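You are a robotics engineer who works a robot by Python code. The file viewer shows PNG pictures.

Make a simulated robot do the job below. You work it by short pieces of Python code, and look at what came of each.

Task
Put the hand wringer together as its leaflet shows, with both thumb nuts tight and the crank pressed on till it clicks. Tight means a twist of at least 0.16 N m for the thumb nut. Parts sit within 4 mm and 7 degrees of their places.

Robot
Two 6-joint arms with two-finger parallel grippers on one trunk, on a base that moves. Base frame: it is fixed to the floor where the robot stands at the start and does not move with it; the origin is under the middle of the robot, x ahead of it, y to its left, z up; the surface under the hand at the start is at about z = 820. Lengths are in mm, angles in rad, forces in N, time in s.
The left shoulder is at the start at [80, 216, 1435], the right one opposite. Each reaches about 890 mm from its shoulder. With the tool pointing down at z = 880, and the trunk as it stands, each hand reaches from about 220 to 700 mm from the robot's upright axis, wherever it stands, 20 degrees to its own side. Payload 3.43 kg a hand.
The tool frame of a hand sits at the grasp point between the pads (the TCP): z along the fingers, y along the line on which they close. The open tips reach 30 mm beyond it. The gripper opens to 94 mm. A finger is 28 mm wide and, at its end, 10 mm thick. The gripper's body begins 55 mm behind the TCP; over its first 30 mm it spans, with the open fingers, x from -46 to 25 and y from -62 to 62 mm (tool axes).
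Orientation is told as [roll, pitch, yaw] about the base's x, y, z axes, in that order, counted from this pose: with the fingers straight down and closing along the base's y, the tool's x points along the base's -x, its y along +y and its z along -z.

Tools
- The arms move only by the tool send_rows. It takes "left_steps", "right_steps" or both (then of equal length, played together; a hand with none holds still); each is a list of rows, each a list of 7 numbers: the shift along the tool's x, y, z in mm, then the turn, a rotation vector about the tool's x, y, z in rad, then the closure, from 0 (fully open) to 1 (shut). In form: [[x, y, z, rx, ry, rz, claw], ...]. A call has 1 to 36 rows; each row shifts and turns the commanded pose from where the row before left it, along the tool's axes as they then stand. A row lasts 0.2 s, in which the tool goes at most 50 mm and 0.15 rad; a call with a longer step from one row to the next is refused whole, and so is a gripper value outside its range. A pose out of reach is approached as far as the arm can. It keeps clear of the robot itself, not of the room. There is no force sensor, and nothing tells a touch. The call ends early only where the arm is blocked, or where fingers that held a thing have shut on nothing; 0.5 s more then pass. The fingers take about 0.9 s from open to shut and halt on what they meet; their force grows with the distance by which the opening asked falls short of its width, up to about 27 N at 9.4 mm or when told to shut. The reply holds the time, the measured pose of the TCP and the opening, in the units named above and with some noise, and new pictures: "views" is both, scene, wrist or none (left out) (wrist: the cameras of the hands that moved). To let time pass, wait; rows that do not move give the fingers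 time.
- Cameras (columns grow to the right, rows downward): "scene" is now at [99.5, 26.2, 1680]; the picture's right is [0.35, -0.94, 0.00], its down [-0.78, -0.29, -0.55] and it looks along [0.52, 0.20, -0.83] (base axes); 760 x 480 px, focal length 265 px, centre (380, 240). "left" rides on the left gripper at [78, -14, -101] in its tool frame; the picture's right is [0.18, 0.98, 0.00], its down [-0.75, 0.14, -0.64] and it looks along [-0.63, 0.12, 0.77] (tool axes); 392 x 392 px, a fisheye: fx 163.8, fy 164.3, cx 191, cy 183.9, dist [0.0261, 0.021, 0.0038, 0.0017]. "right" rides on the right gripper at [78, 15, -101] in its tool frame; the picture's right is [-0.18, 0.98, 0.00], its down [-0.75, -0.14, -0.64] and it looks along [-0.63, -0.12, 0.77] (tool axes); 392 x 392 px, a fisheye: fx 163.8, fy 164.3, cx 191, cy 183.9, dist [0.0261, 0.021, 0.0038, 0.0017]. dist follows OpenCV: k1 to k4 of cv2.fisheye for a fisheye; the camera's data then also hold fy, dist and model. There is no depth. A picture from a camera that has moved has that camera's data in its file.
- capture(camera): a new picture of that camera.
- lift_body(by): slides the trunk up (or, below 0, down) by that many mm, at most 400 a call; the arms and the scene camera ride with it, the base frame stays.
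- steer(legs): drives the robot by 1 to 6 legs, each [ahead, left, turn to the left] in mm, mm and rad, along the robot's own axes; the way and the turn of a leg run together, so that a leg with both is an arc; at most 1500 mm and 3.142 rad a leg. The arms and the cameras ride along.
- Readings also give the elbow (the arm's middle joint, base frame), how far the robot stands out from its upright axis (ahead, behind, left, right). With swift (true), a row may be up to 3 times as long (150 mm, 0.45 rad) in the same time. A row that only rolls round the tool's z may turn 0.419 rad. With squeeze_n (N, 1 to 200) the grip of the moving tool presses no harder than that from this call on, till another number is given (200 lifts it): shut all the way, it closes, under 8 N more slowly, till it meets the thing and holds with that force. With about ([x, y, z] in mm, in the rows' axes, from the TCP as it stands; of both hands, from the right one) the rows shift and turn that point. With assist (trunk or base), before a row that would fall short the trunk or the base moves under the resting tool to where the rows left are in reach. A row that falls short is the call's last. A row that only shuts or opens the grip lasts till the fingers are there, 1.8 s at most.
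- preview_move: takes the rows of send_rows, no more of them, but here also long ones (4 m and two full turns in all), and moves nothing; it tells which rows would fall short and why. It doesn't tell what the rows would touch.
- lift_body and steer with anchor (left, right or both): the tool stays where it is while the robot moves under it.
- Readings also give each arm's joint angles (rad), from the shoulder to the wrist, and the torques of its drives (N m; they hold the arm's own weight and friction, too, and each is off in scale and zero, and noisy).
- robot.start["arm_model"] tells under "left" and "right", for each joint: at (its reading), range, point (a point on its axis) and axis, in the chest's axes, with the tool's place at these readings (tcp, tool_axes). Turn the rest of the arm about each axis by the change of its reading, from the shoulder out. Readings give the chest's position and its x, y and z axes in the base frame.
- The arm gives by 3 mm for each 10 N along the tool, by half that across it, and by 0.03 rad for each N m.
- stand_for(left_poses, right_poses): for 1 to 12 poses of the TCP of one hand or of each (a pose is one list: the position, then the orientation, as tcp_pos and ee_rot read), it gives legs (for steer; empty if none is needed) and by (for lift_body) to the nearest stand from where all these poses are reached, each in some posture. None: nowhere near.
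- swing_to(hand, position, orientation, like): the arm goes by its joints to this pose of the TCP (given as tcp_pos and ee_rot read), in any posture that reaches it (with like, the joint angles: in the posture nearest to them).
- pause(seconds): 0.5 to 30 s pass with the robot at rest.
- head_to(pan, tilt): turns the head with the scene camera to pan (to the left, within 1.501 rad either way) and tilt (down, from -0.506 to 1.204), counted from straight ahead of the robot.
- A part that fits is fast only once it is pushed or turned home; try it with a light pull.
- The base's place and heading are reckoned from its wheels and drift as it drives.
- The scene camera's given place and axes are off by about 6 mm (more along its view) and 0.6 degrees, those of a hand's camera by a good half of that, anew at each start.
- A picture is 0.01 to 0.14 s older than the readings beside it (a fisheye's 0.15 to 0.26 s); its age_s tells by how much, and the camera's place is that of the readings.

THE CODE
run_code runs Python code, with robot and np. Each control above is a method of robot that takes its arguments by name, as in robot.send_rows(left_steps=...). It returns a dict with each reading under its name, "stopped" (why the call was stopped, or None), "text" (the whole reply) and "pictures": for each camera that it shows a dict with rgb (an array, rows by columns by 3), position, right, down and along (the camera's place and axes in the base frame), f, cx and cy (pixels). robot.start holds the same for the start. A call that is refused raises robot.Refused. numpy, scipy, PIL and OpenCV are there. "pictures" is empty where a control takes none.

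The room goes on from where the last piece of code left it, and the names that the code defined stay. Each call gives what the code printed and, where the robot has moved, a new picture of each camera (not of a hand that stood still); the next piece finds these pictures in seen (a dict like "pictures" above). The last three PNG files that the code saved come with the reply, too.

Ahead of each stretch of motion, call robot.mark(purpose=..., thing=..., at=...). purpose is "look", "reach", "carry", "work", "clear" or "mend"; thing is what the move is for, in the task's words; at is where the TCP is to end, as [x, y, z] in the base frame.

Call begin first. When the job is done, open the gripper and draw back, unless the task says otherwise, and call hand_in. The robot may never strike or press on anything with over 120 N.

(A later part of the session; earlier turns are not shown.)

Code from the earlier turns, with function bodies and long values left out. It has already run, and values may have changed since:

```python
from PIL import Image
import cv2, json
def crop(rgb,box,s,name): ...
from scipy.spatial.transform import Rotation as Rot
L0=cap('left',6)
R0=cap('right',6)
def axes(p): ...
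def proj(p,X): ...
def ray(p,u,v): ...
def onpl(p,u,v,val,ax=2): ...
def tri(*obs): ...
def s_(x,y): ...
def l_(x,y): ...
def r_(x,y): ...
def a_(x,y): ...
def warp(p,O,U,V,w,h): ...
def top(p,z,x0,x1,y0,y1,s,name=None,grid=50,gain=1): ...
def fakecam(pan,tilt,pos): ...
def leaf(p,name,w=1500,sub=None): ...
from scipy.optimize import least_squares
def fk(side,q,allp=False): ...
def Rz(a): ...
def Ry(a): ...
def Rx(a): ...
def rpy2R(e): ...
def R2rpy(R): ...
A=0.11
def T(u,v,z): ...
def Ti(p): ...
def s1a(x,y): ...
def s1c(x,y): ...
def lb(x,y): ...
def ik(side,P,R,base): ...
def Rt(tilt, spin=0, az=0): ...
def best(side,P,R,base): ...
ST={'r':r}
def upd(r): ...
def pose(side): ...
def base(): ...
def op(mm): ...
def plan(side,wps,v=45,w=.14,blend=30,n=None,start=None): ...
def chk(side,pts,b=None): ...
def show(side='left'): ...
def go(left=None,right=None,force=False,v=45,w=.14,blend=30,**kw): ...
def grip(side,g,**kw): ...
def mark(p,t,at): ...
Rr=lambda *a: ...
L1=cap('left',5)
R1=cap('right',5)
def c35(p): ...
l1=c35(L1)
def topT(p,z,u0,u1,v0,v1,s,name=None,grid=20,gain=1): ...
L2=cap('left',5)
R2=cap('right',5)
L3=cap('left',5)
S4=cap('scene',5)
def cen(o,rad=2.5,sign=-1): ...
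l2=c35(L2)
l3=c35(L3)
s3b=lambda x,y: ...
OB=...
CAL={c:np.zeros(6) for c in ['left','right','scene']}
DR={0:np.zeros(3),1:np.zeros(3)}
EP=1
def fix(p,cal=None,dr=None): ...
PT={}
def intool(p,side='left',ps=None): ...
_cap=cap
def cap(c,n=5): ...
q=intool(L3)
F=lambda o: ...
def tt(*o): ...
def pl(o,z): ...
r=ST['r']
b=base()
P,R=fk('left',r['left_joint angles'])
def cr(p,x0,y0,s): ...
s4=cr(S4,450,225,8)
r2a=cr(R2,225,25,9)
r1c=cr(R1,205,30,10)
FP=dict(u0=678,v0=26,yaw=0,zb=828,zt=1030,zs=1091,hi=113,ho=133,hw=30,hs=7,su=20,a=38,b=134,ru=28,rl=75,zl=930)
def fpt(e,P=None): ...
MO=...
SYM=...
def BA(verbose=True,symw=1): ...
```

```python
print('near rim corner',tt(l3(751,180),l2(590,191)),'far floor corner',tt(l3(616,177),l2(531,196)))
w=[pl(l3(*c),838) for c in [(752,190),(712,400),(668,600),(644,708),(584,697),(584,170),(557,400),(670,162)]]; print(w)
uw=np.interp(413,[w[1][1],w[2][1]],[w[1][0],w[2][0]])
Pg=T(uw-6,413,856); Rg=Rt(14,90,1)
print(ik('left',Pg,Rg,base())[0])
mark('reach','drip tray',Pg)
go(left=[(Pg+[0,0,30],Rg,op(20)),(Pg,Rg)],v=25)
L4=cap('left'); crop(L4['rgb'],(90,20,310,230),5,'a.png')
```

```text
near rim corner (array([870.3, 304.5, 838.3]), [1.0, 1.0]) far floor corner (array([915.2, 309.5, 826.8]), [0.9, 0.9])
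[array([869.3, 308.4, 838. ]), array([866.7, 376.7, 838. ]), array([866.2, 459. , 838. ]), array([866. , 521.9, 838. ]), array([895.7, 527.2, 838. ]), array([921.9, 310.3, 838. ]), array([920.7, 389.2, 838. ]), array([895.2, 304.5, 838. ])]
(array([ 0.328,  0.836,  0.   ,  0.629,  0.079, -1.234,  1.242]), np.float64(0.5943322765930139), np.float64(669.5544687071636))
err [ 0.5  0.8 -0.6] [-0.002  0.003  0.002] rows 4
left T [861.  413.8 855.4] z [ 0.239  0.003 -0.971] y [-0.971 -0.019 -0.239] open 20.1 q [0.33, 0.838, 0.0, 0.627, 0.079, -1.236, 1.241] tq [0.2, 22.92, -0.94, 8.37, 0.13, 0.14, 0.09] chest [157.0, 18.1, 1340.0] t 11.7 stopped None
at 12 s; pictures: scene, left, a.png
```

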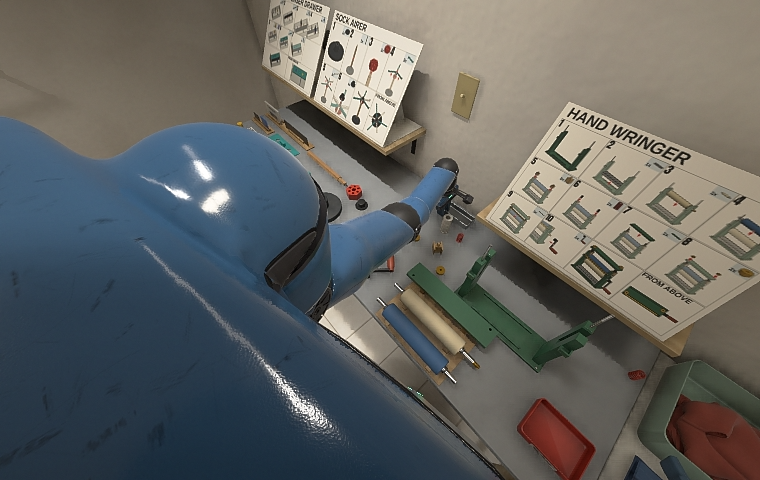

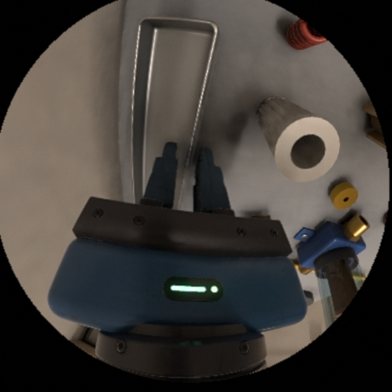

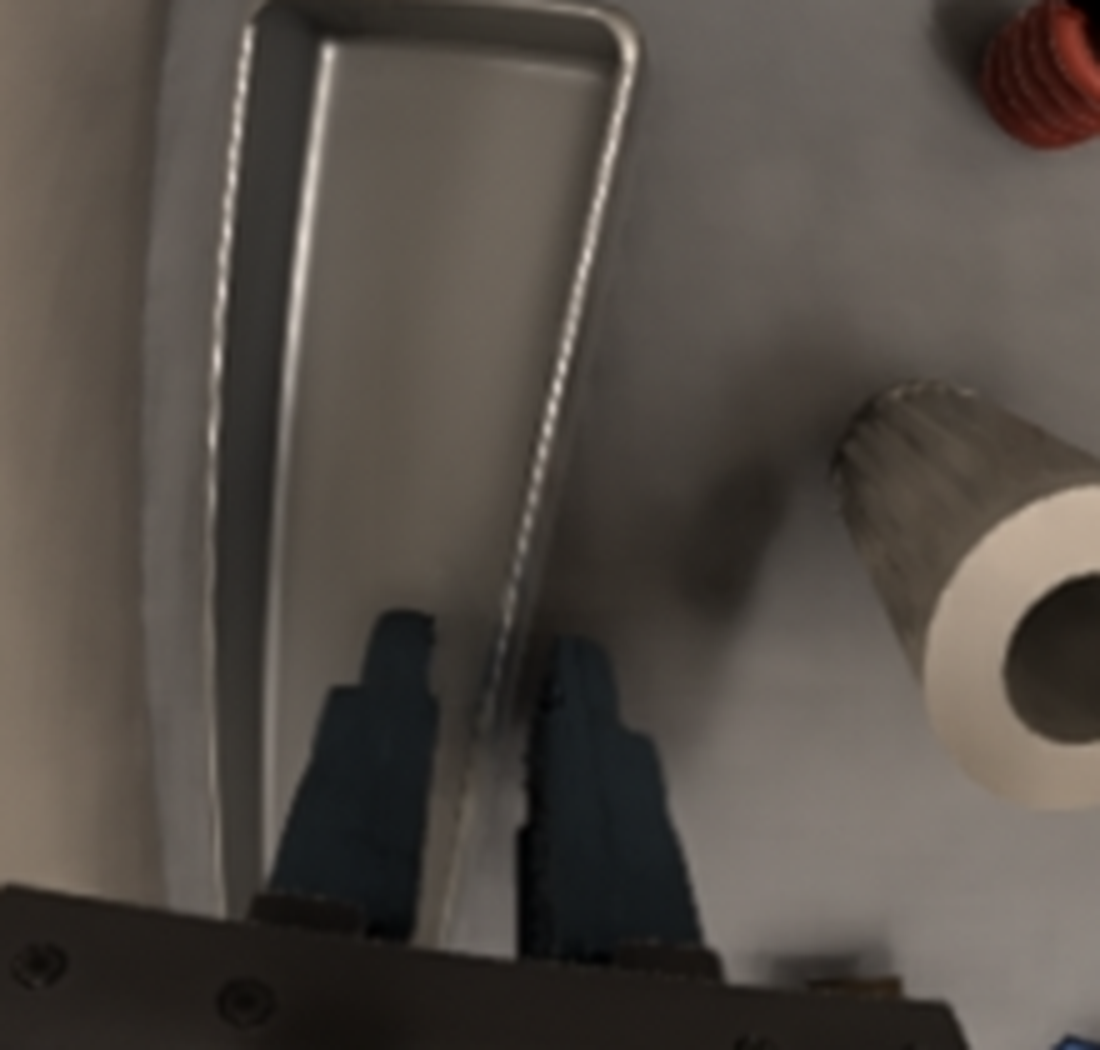

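```python
OB['cart'].append(cen((L4,308,151),22)); OB['nut2'].append(cen((L4,346,199),2.5))
BA()
l4=cr(L4,90,20,5)
print('near rim corner',tt(l3(749,180),l2(589,191),l4(622,22)),'far floor corner',tt(l3(616,177),l2(531,196),l4(329,45)),'far rim',tt(l3(584,172),l2(506,197),l4(248,28)))
```

```text
nut1 [665.7 246.9 834.5] [0.6 0.6 1.1] [0.2 0.1 0.3 0.3 0.2 0.2 0.1]
nut2 [701.1 392.8 833.3] [0.5 0.5 1.1] [0.1 0.2 0.2 2.3 0.2 0.6]
holeL [569.8 279.3 868.3] [0.5 0.6 1.2] [0.1 0.4 0.1 0.3 0.1 0.3]
holeR [610.3  29.9 868.8] [0.8 0.9 1.2] [0.1 0.1 0.3 0.1 0.3 0.1 0.3]
cart [808.4 352.5 889.7] [0.4 0.6 1.1] [0.3 0.3 3.  0.3 0.4 0.1 0.4]
scrF [696.2 470.7 818.5] [0.7 0.9 1.5] [0.5 0.7 0.3]
scrN [598.4 471.4 818.5] [0.6 0.9 1.9] [0.2 0.3 0.1]
spr1 [814.1 288.5 846.3] [0.4 0.7 1.3] [0.7 0.7 0.6]
peg1 [720.3 310.2 855.5] [0.7 0.6 1.3] [0.7 0.8 0.3]
core [646.9 471.5 919.9] [0.7 1.5 2.2] [0.1 0. ]
shelf [ 755.6  245.8 1034.8] [2.5 0.9 2.7] [0.2 0.3 0.2]
model res [0.9 0.4 0.3 0.4 0.4 0.1 0.3 0.5 0.1 0.5 0.3 0.5 0.2 0.2 0.3 0.2 0.8 0.1 0.4 0.3 0.4 0.  0.1 0.  0.8 0.5 0.7 0.4 0.2 0.6 0.4 0.1 0.4 0.4 0.5 0.7 0.6
 0.1 0.3 0.3 0.6 0.3 1.2 0.7 0.2] sym [-0.812 -0.759 -0.013  0.246  0.018] cost 87.36069302102382
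{'left': [3.6275, -0.129, 0.8418, 0.0002, 0.0039, 0.0009], 'right': [-2.8872, 1.0734, 1.7009, 0.0017, 0.0002, -0.0038], 'scene': [5.844, 0.8273, 5.5821, 0.0002, 0.0005, -0.0008]} [0.286 0.737 1.045 0.001 0.001 0.002] {0: [-0.0238, 0.8383, 0.0002], 1: [0.0, 0.0, 0.0]}
{'u0': 676.2, 'v0': 25.4, 'yaw': 0.0095, 'zb': 828.9, 'zt': 1020.8, 'zs': 1089.2, 'hi': 116.4, 'ho': 133.3, 'hw': 29.4, 'hs': 9.5, 'su': 18.6, 'a': 38.6, 'b': 135.6, 'ru': 29.0, 'rl': 79.2, 'zl': 925.7}
near rim corner (array([870. , 305. , 838.7]), [1.2, 0.8, 0.6]) far floor corner (array([915.3, 310. , 825.2]), [0.7, 0.8, 0.2]) far rim (array([918.8, 311.7, 843.7]), [0.2, 0.5, 0.6])
at 12 s; pictures: none, as the robot has not moved
```

```python
for i in range(4):
    p=cap('left',1); print(cen((p,346,199),2.5)[1:],p['position'],p['along'],p['age_s'])
print(cen((L4,346,199),2.5)[1:],L4['position'],L4['along'])
def ringc(p,u,v,r0,r1,sign=1,n=48):
    g=cv2.cvtColor(p['rgb'],cv2.COLOR_RGB2GRAY).astype(np.float32); pts=[]
    for a in np.linspace(0,2*np.pi,n,endpoint=False):
        rr=np.arange(r0,r1,.1); pr=cv2.remap(g,(u+rr*np.cos(a)).astype(np.float32)[None],(v+rr*np.sin(a)).astype(np.float32)[None],cv2.INTER_CUBIC)[0]
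        d=np.convolve(np.gradient(pr)*sign,np.ones(9)/9,'same'); k=np.argmax(d); pts.append([u+rr[k]*np.cos(a),v+rr[k]*np.sin(a)])
    e=cv2.fitEllipse(np.array(pts,np.float32)); return (p,e[0][0],e[0][1]),e[1]
for o,(a,b_) in zip([OB['cart'][i] for i in (0,1,2,6)],[(1,4.5),(2,7),(6,13),(13,24)]):
    c=ringc(*o,a,b_); print(o[1:],c[0][1:],c[1])
```

```text
(345.5394741248122, 199.09481117927612) [810.5 427.8 958. ] [-0.013  0.633 -0.774] 0.185
(345.5275269530547, 199.0708744172005) [810.5 427.8 958. ] [-0.013  0.633 -0.774] 0.185
(345.540865167076, 199.09103069062928) [810.5 427.8 958. ] [-0.013  0.633 -0.774] 0.185
(345.5210869929961, 199.06574408162294) [810.5 427.8 958. ] [-0.013  0.633 -0.774] 0.185
(345.52563549294973, 199.1005323111208) [810.5 427.8 958. ] [-0.013  0.633 -0.774]
(149.3156405363315, 111.33029098043724) (149.312255859375, 111.2130355834961) (5.107356548309326, 6.385932445526123)
(182.0171607631046, 86.04949642385131) (181.87887573242188, 85.98101806640625) (9.867047309875488, 10.684774398803711)
(264.5419354120203, 119.01671533035393) (264.6044921875, 119.1414794921875) (18.852153778076172, 19.397912979125977)
(307.4505450593572, 151.08756588000202) (307.55224609375, 151.19998168945312) (31.511911392211914, 37.327354431152344)
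at 12 s; pictures: none, as the robot has not moved
```

```python
grip('left',1)
L5=cap('left'); print(cen((L5,346,199),2.5)[1:],ringc(L5,307.5,151.2,13,24)[0][1:],L5['position'],L5['along'])
crop(L5['rgb'],(90,0,310,230),5,'a.png')
```

```text
left T [860.5 413.6 856. ] z [ 0.239  0.003 -0.971] y [-0.971 -0.019 -0.239] open 2.3 q [0.33, 0.84, 0.0, 0.627, 0.079, -1.237, 1.241] tq [0.68, 22.95, -0.69, 7.63, 0.18, 0.11, 0.11] chest [156.8, 18.0, 1340.0] t 12.5 stopped None
(345.5650783597558, 199.55963974087027) (307.7635192871094, 152.40892028808594) [810.4 426.3 958. ] [-0.014  0.634 -0.773]
at 13 s; pictures: scene, left, a.png
```

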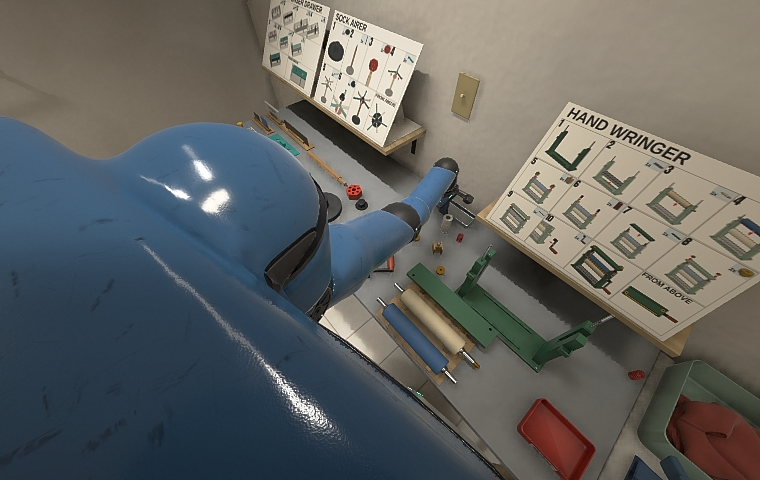

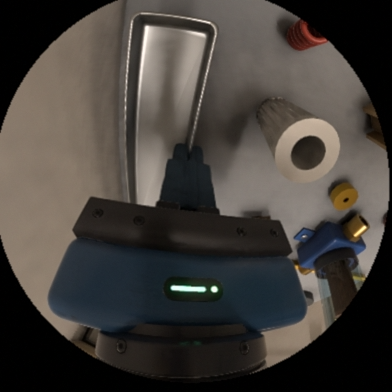

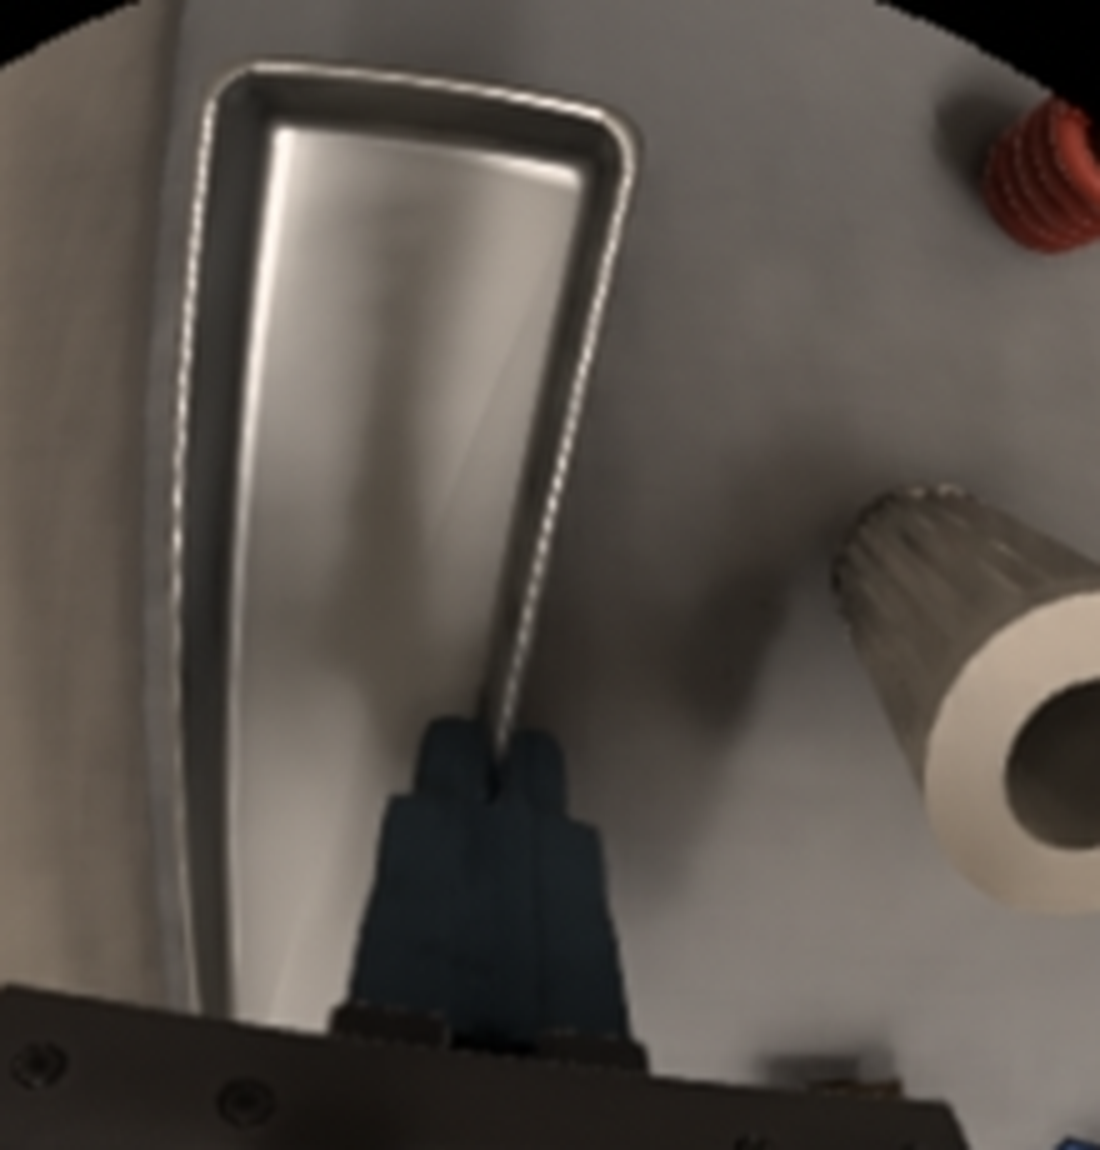

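```python
MOUNT={}
P,R=L5['pose']; MOUNT['left']=(R.T@(L5['position']-P),R.T@axes(L5))
p=cap('right',2); P,R=p['pose']; MOUNT['right']=(R.T@(p['position']-P),R.T@axes(p)); print(MOUNT)
def campose(p):
    t,M=MOUNT[p['cam']]; R=axes(p)@M.T; return p['position']-R@t,R
for p in [L0,L1,L2,L3,L4,L5,R0,R1,R2]: p['pose']=campose(p)
def settle(t=.7): return upd(robot.pause(seconds=t))
YAW=np.degrees(FP['yaw'])
b=base(); b2=(b[0],b[1],b[2],1490)
wp=[(T(585,320,1012),Rt(16,90,YAW)),(T(545,26,975),Rt(12,90,YAW)),(T(585,26,945),Rt(0,90,YAW))]
rows,pts=plan('left',wp,blend=70,start=(pose('left')[0]+[0,0,150],pose('left')[1])); print(chk('left',pts,b2),ik('left',T(650,25,866),Rt(0,90),b2)[0])
print(np.array([Ti(p[0]) for p in pts]).round())
```

```text
{'left': (array([  78.907,  -14.867, -101.219]), array([[ 0.184, -0.753, -0.632],
       [ 0.983,  0.141,  0.118],
       [ 0.   , -0.643,  0.766]])), 'right': (array([  77.957,   15.112, -100.507]), array([[-0.186, -0.753, -0.632],
       [ 0.983, -0.142, -0.12 ],
       [ 0.001, -0.643,  0.766]]))}
(0.271, 15, 16) (array([-0.435,  0.313,  0.   ,  1.102, -0.   , -1.415,  2.005]), np.float64(0.5924663164570898), np.float64(618.5320765562212))
[[ 840.  407. 1006.]
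 [ 798.  392. 1007.]
 [ 757.  378. 1008.]
 [ 715.  364. 1009.]
 [ 674.  350. 1010.]
 [ 634.  335. 1011.]
 [ 603.  312. 1010.]
 [ 583.  281. 1007.]
 [ 574.  240. 1002.]
 [ 568.  197.  996.]
 [ 562.  154.  991.]
 [ 557.  111.  986.]
 [ 551.   68.  980.]
 [ 552.   34.  972.]
 [ 572.   26.  955.]
 [ 585.   26.  945.]]
at 13 s; pictures: none, as the robot has not moved
```

```python
MS={'left':[],'right':[]}
def addms(c,p,P,R):
    MS[c].append((R.T@(p['position']-P),R.T@axes(p)))
addms('left',L0,np.array([514.5,378.1,1000.2]),rpy2R([0,-.001,0])); addms('right',R0,np.array([524.8,-83.9,999.4]),rpy2R([.001,0,.001]))
for c in MS: MS[c].append(MOUNT[c])
MOUNT['left']=(np.array([78.,-14.6,-101.3]),Rot.from_matrix([m[1] for m in MS['left']]).mean().as_matrix())
MOUNT['right']=(np.array([78.,14.8,-101.2]),Rot.from_matrix([m[1] for m in MS['right']]).mean().as_matrix())
def cap(c,n=4):
    p=_cap(c,n); p['cam']=c;p['ep']=EP
    if c!='scene':
        P,R=pose(c); addms(c,p,P,R); P2,R2_=campose(p); P=(P+P2)/2; R=Rot.from_matrix([R,R2_]).mean().as_matrix()
        t,M=MOUNT[c]; M=R@M; p.update(position=P+R@t,right=M[:,0],down=M[:,1],along=M[:,2]); p['pose']=(P,R); p['open']=ST['r'][c+'_opening']
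    return p
for p in [L0,L1,L2,L3,L4,L5,R0,R1,R2]: p['pose']=campose(p)
mark('carry','drip tray',T(650,26,866))
r=upd(robot.lift_body(by=150)); show()
if r['left_opening']>1: go(left=wp,blend=70)
settle(); L6=cap('left'); R3=cap('right'); S5=cap('scene'); crop(L6['rgb'],(0,0,392,260),3.5,'a.png'); crop(R3['rgb'],(180,0,392,160),6,'b.png')
```

```text
left T [ 860.5  414.3 1004.1] z [ 0.239  0.003 -0.971] y [-0.971 -0.019 -0.239] open 2.3 q [0.332, 0.838, 0.0, 0.628, 0.079, -1.237, 1.241] tq [0.56, 23.55, -1.05, 8.33, 0.22, 0.24, 0.1] chest [157.3, 18.6, 1489.5] t 14.9 stopped None
STOPPED stopped in row 14 (left hand): the held thing left the tool; the commanded pose is now the measured one clock: 18.6
left_tcp_pos: [542.4, 116.4, 977.9]
left_ee_rot: [-0.22, -0.001, 1.691]
left_opening: 0.0
left_joint angles: [-0.539, -0.11, 0.0, 1.962, -0.115, -1.663, 2.098]
left_joint torques: [0.63, 7.54, -0.96, 7.47, 0.01, 0.07, 0.09]
left_elbow: [208.9, 242.0, 1127.7]
right_tcp_pos: [612.0, -274.7, 1184.7]
right_ee_rot: [-0.003, -1.134, 0.639]
right_opening: 94.1
right_joint angles: [0.887, -0.1
err [-33.1  30.2  32.9] [ 0.003 -0.22   0.001] rows 16
left T [551.9  56.2 977.9] z [ 0.218  0.003 -0.976] y [-0.976 -0.01  -0.218] open 0.0 q [-0.539, -0.11, 0.0, 1.962, -0.115, -1.663, 2.098] tq [0.63, 7.54, -0.96, 7.47, 0.01, 0.07, 0.09] chest [158.6, 16.5, 1489.6] t 18.6 stopped stopped in row 14 (left hand): the held thing left the tool; the commanded pose is now the measured one
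at 19 s; pictures: scene, right, left, a.png, b.png
```

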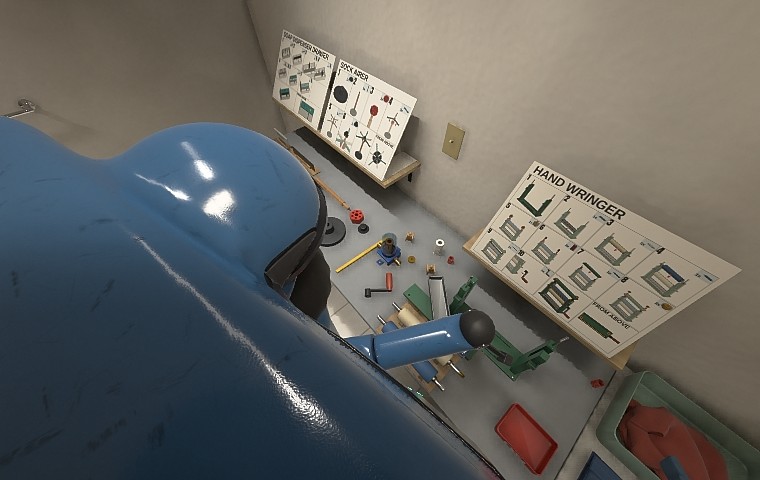

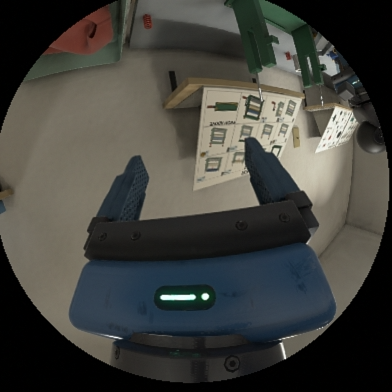

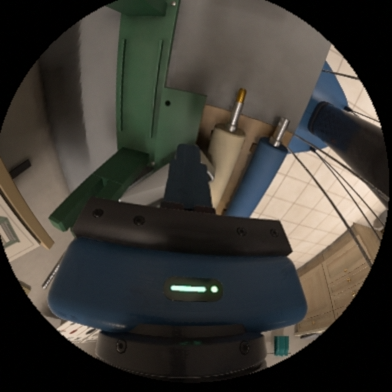

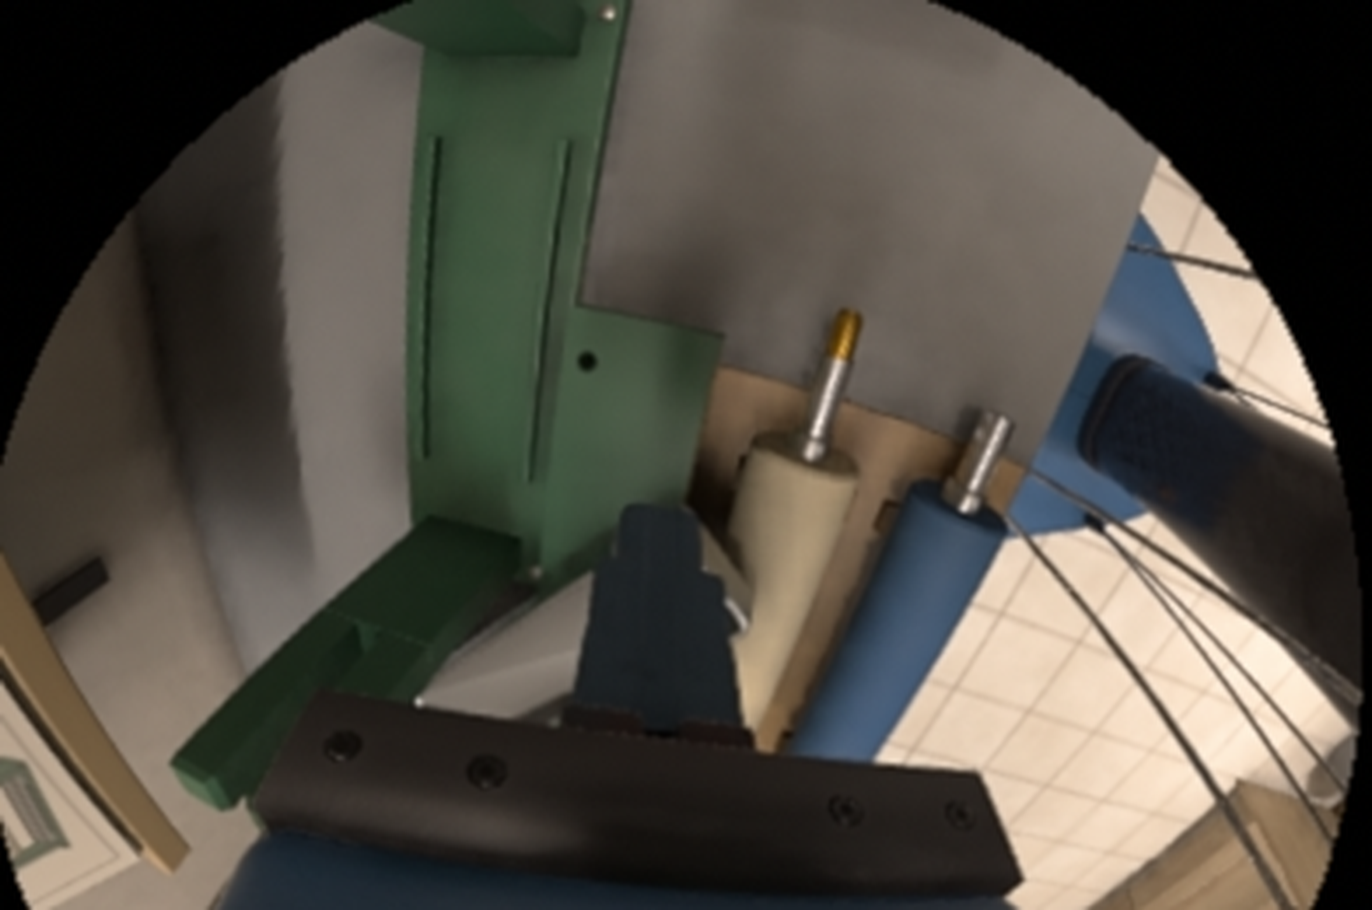

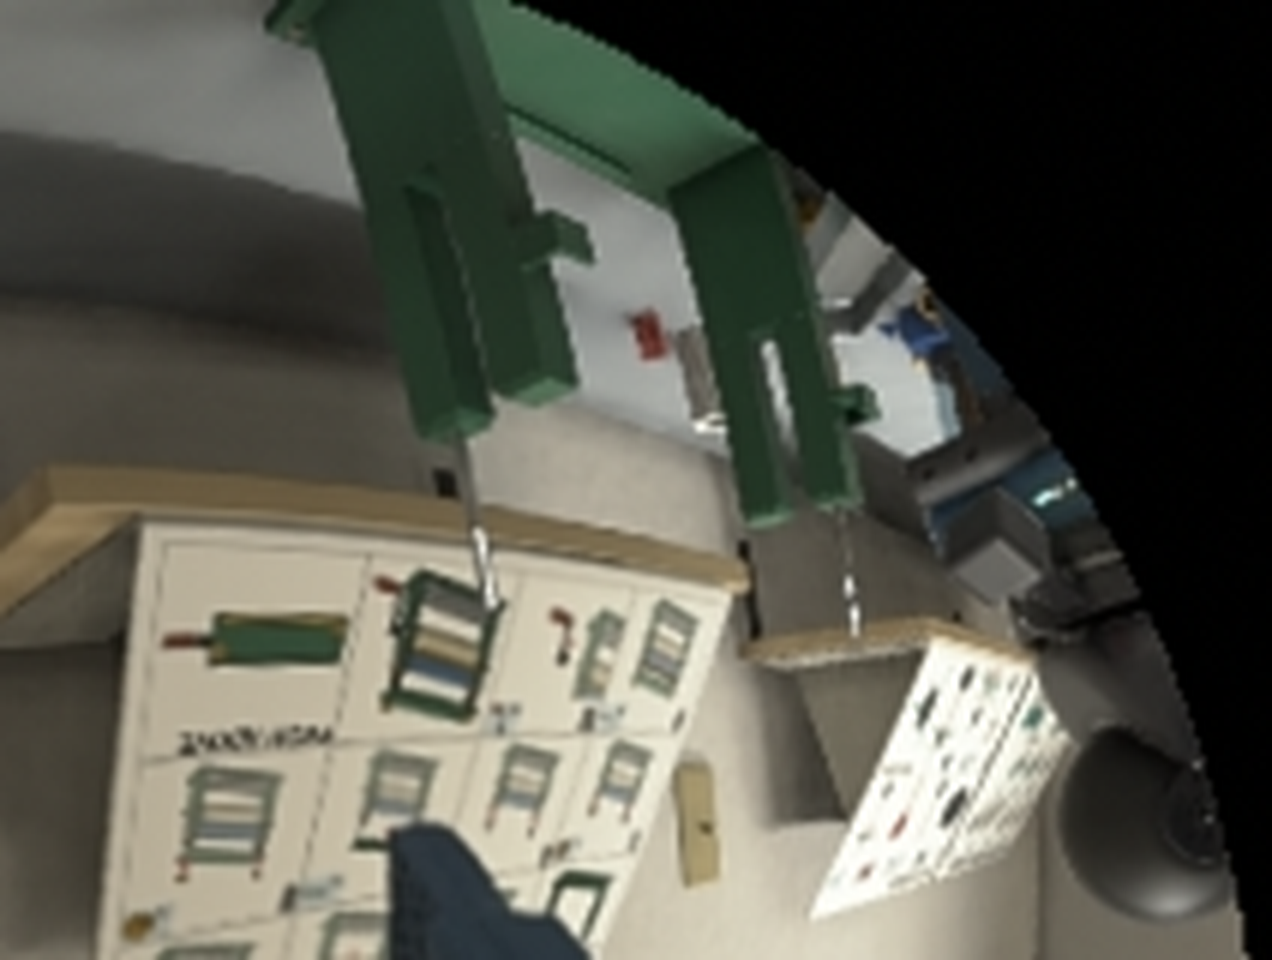

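```python
crop(S5['rgb'],(360,235,500,345),10,'a.png')
crop(L6['rgb'],(100,120,240,230),9,'b.png')
topT(fix(S5),880,460,760,60,440,3.5,'c.png');
```

```text
at 19 s; pictures: a.png, b.png, c.png
```

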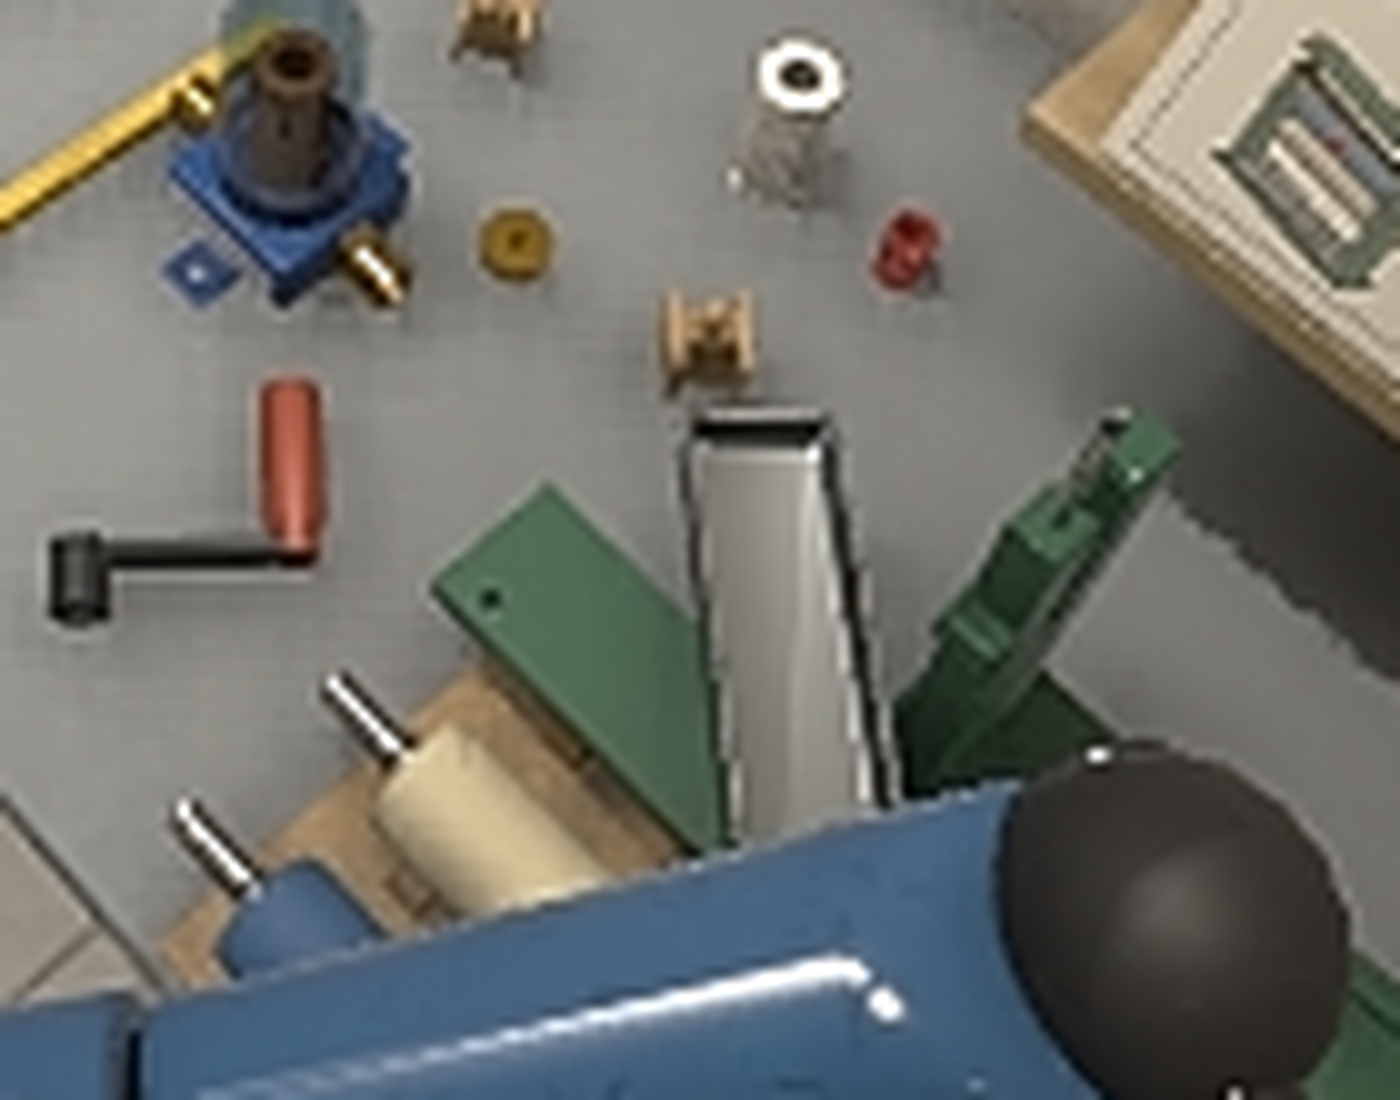

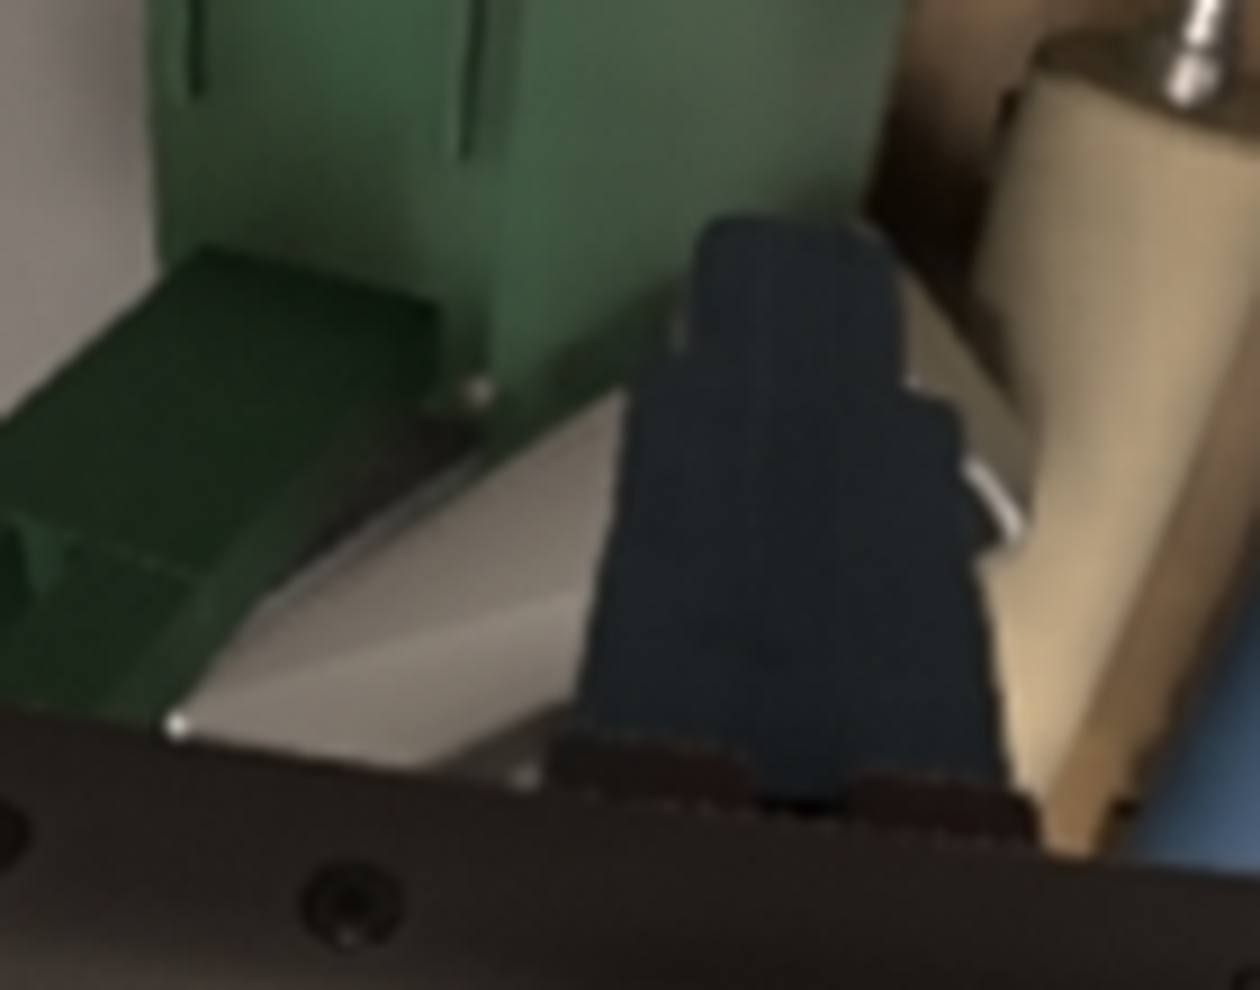

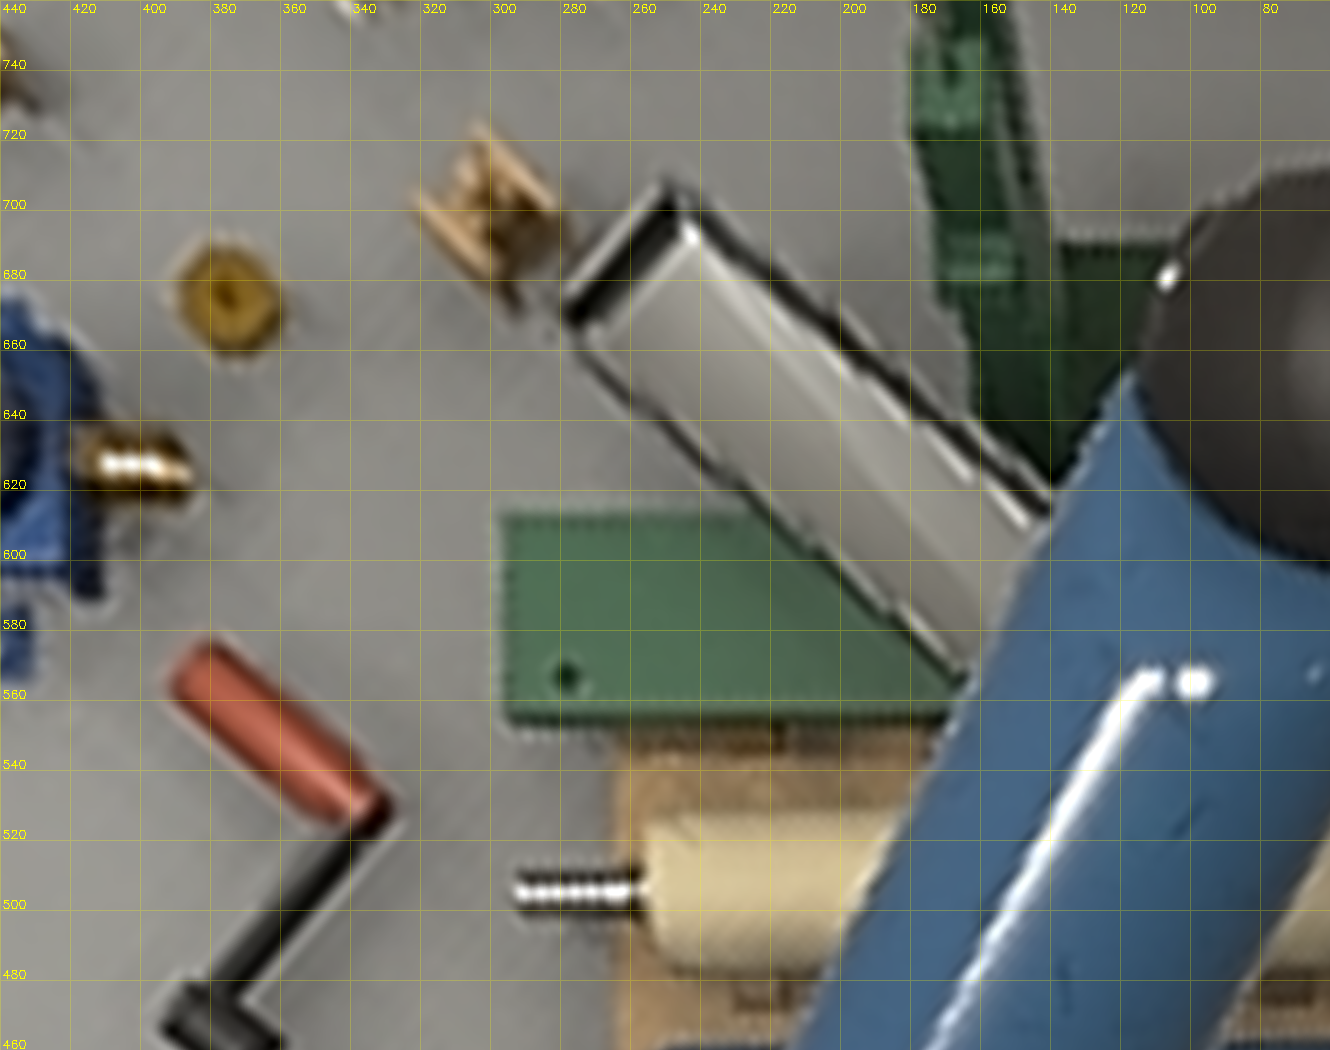

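```python
s5=cr(S5,360,235,10); l6b=cr(L6,100,120,9); r3b=cr(R3,180,0,6)
# tray frame: x long (to far-left), y across (to near-left), z up
def trayT(x): return Rz(A+x[3])@Ry(x[4])@Rx(x[5]),T(*x[:3])
def lineres(o,a,b):
    oo,d=ray(*F(o)); n=np.cross(a-oo,b-oo); return n@d/np.linalg.norm(n)*o[0]['f']
def tf(x):
    R,P=trayT(x); W=lambda *c:P+R@np.array(c); res=[]
    for o,c in [(s5(690,408),(110,26,20)),(s5(830,408),(110,-26,20)),(l6b(1025,535),(-109,25,20)),(l6b(1040,440),(-109,25,0)),(l6b(860,218),(-109,-25,0))]: res+=list(proj(fix(o[0]),W(*c))-o[1:])
    for o in [s5(682,470),s5(728,840)]: res.append(lineres(o,W(110,26,20),W(-110,26,20)))
    for o in [s5(845,500),s5(903,795)]: res.append(lineres(o,W(110,-26,20),W(-110,-26,20)))
    return np.array(res)
s=least_squares(tf,[625,190,868,.85,.3,0],loss='soft_l1'); print(s.x,s.fun.round(1)); TX=s.x
def boxe(lo,hi):
    import itertools
    c=np.array(list(itertools.product(*zip(lo,hi))),float); return [(c[i],c[j]) for i in range(8) for j in range(i) if bin(i^j).count('1')==1]
def over(p,segs,box,s,name,gain=1,col=(255,255,0)):
    q=fix(p); im=np.array(Image.fromarray(p['rgb']).crop(box).resize((int((box[2]-box[0])*s),int((box[3]-box[1])*s)),Image.BICUBIC))
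    im=np.clip(255*(im/255.)**(1/gain),0,255).astype(np.uint8); ov=im.copy()
    for sg in segs:
        X=np.linspace(sg[0],sg[1],25) if len(sg)==2 else np.array(sg); uv=(proj(q,X)+.5-box[:2])*s-.5
        uv=uv[np.abs(uv).max(1)<5000]
        if len(uv)>1: cv2.polylines(ov,[np.int32(uv*16)],False,col,1,cv2.LINE_AA,4)
    Image.fromarray(cv2.addWeighted(ov,.6,im,.4,0)).save(name)
R,P=trayT(TX); sg=[(P+R@a,P+R@b) for a,b in boxe([-110,-26,0],[110,26,20])]
over(S5,sg,(380,245,500,345),9,'a.png');over(L6,sg,(100,120,240,230),8,'b.png');over(R3,sg,(290,15,370,85),12,'c.png')
```

```text
[611.1   177.916 873.522   0.878  -0.056  -0.034] [-0.6  0.7  0.2  0.3  0.8 -1.9 -0.4  1.2 -0.5  0.6  0.9  0.9  0.1 -0.9]
at 19 s; pictures: a.png, b.png, c.png
```

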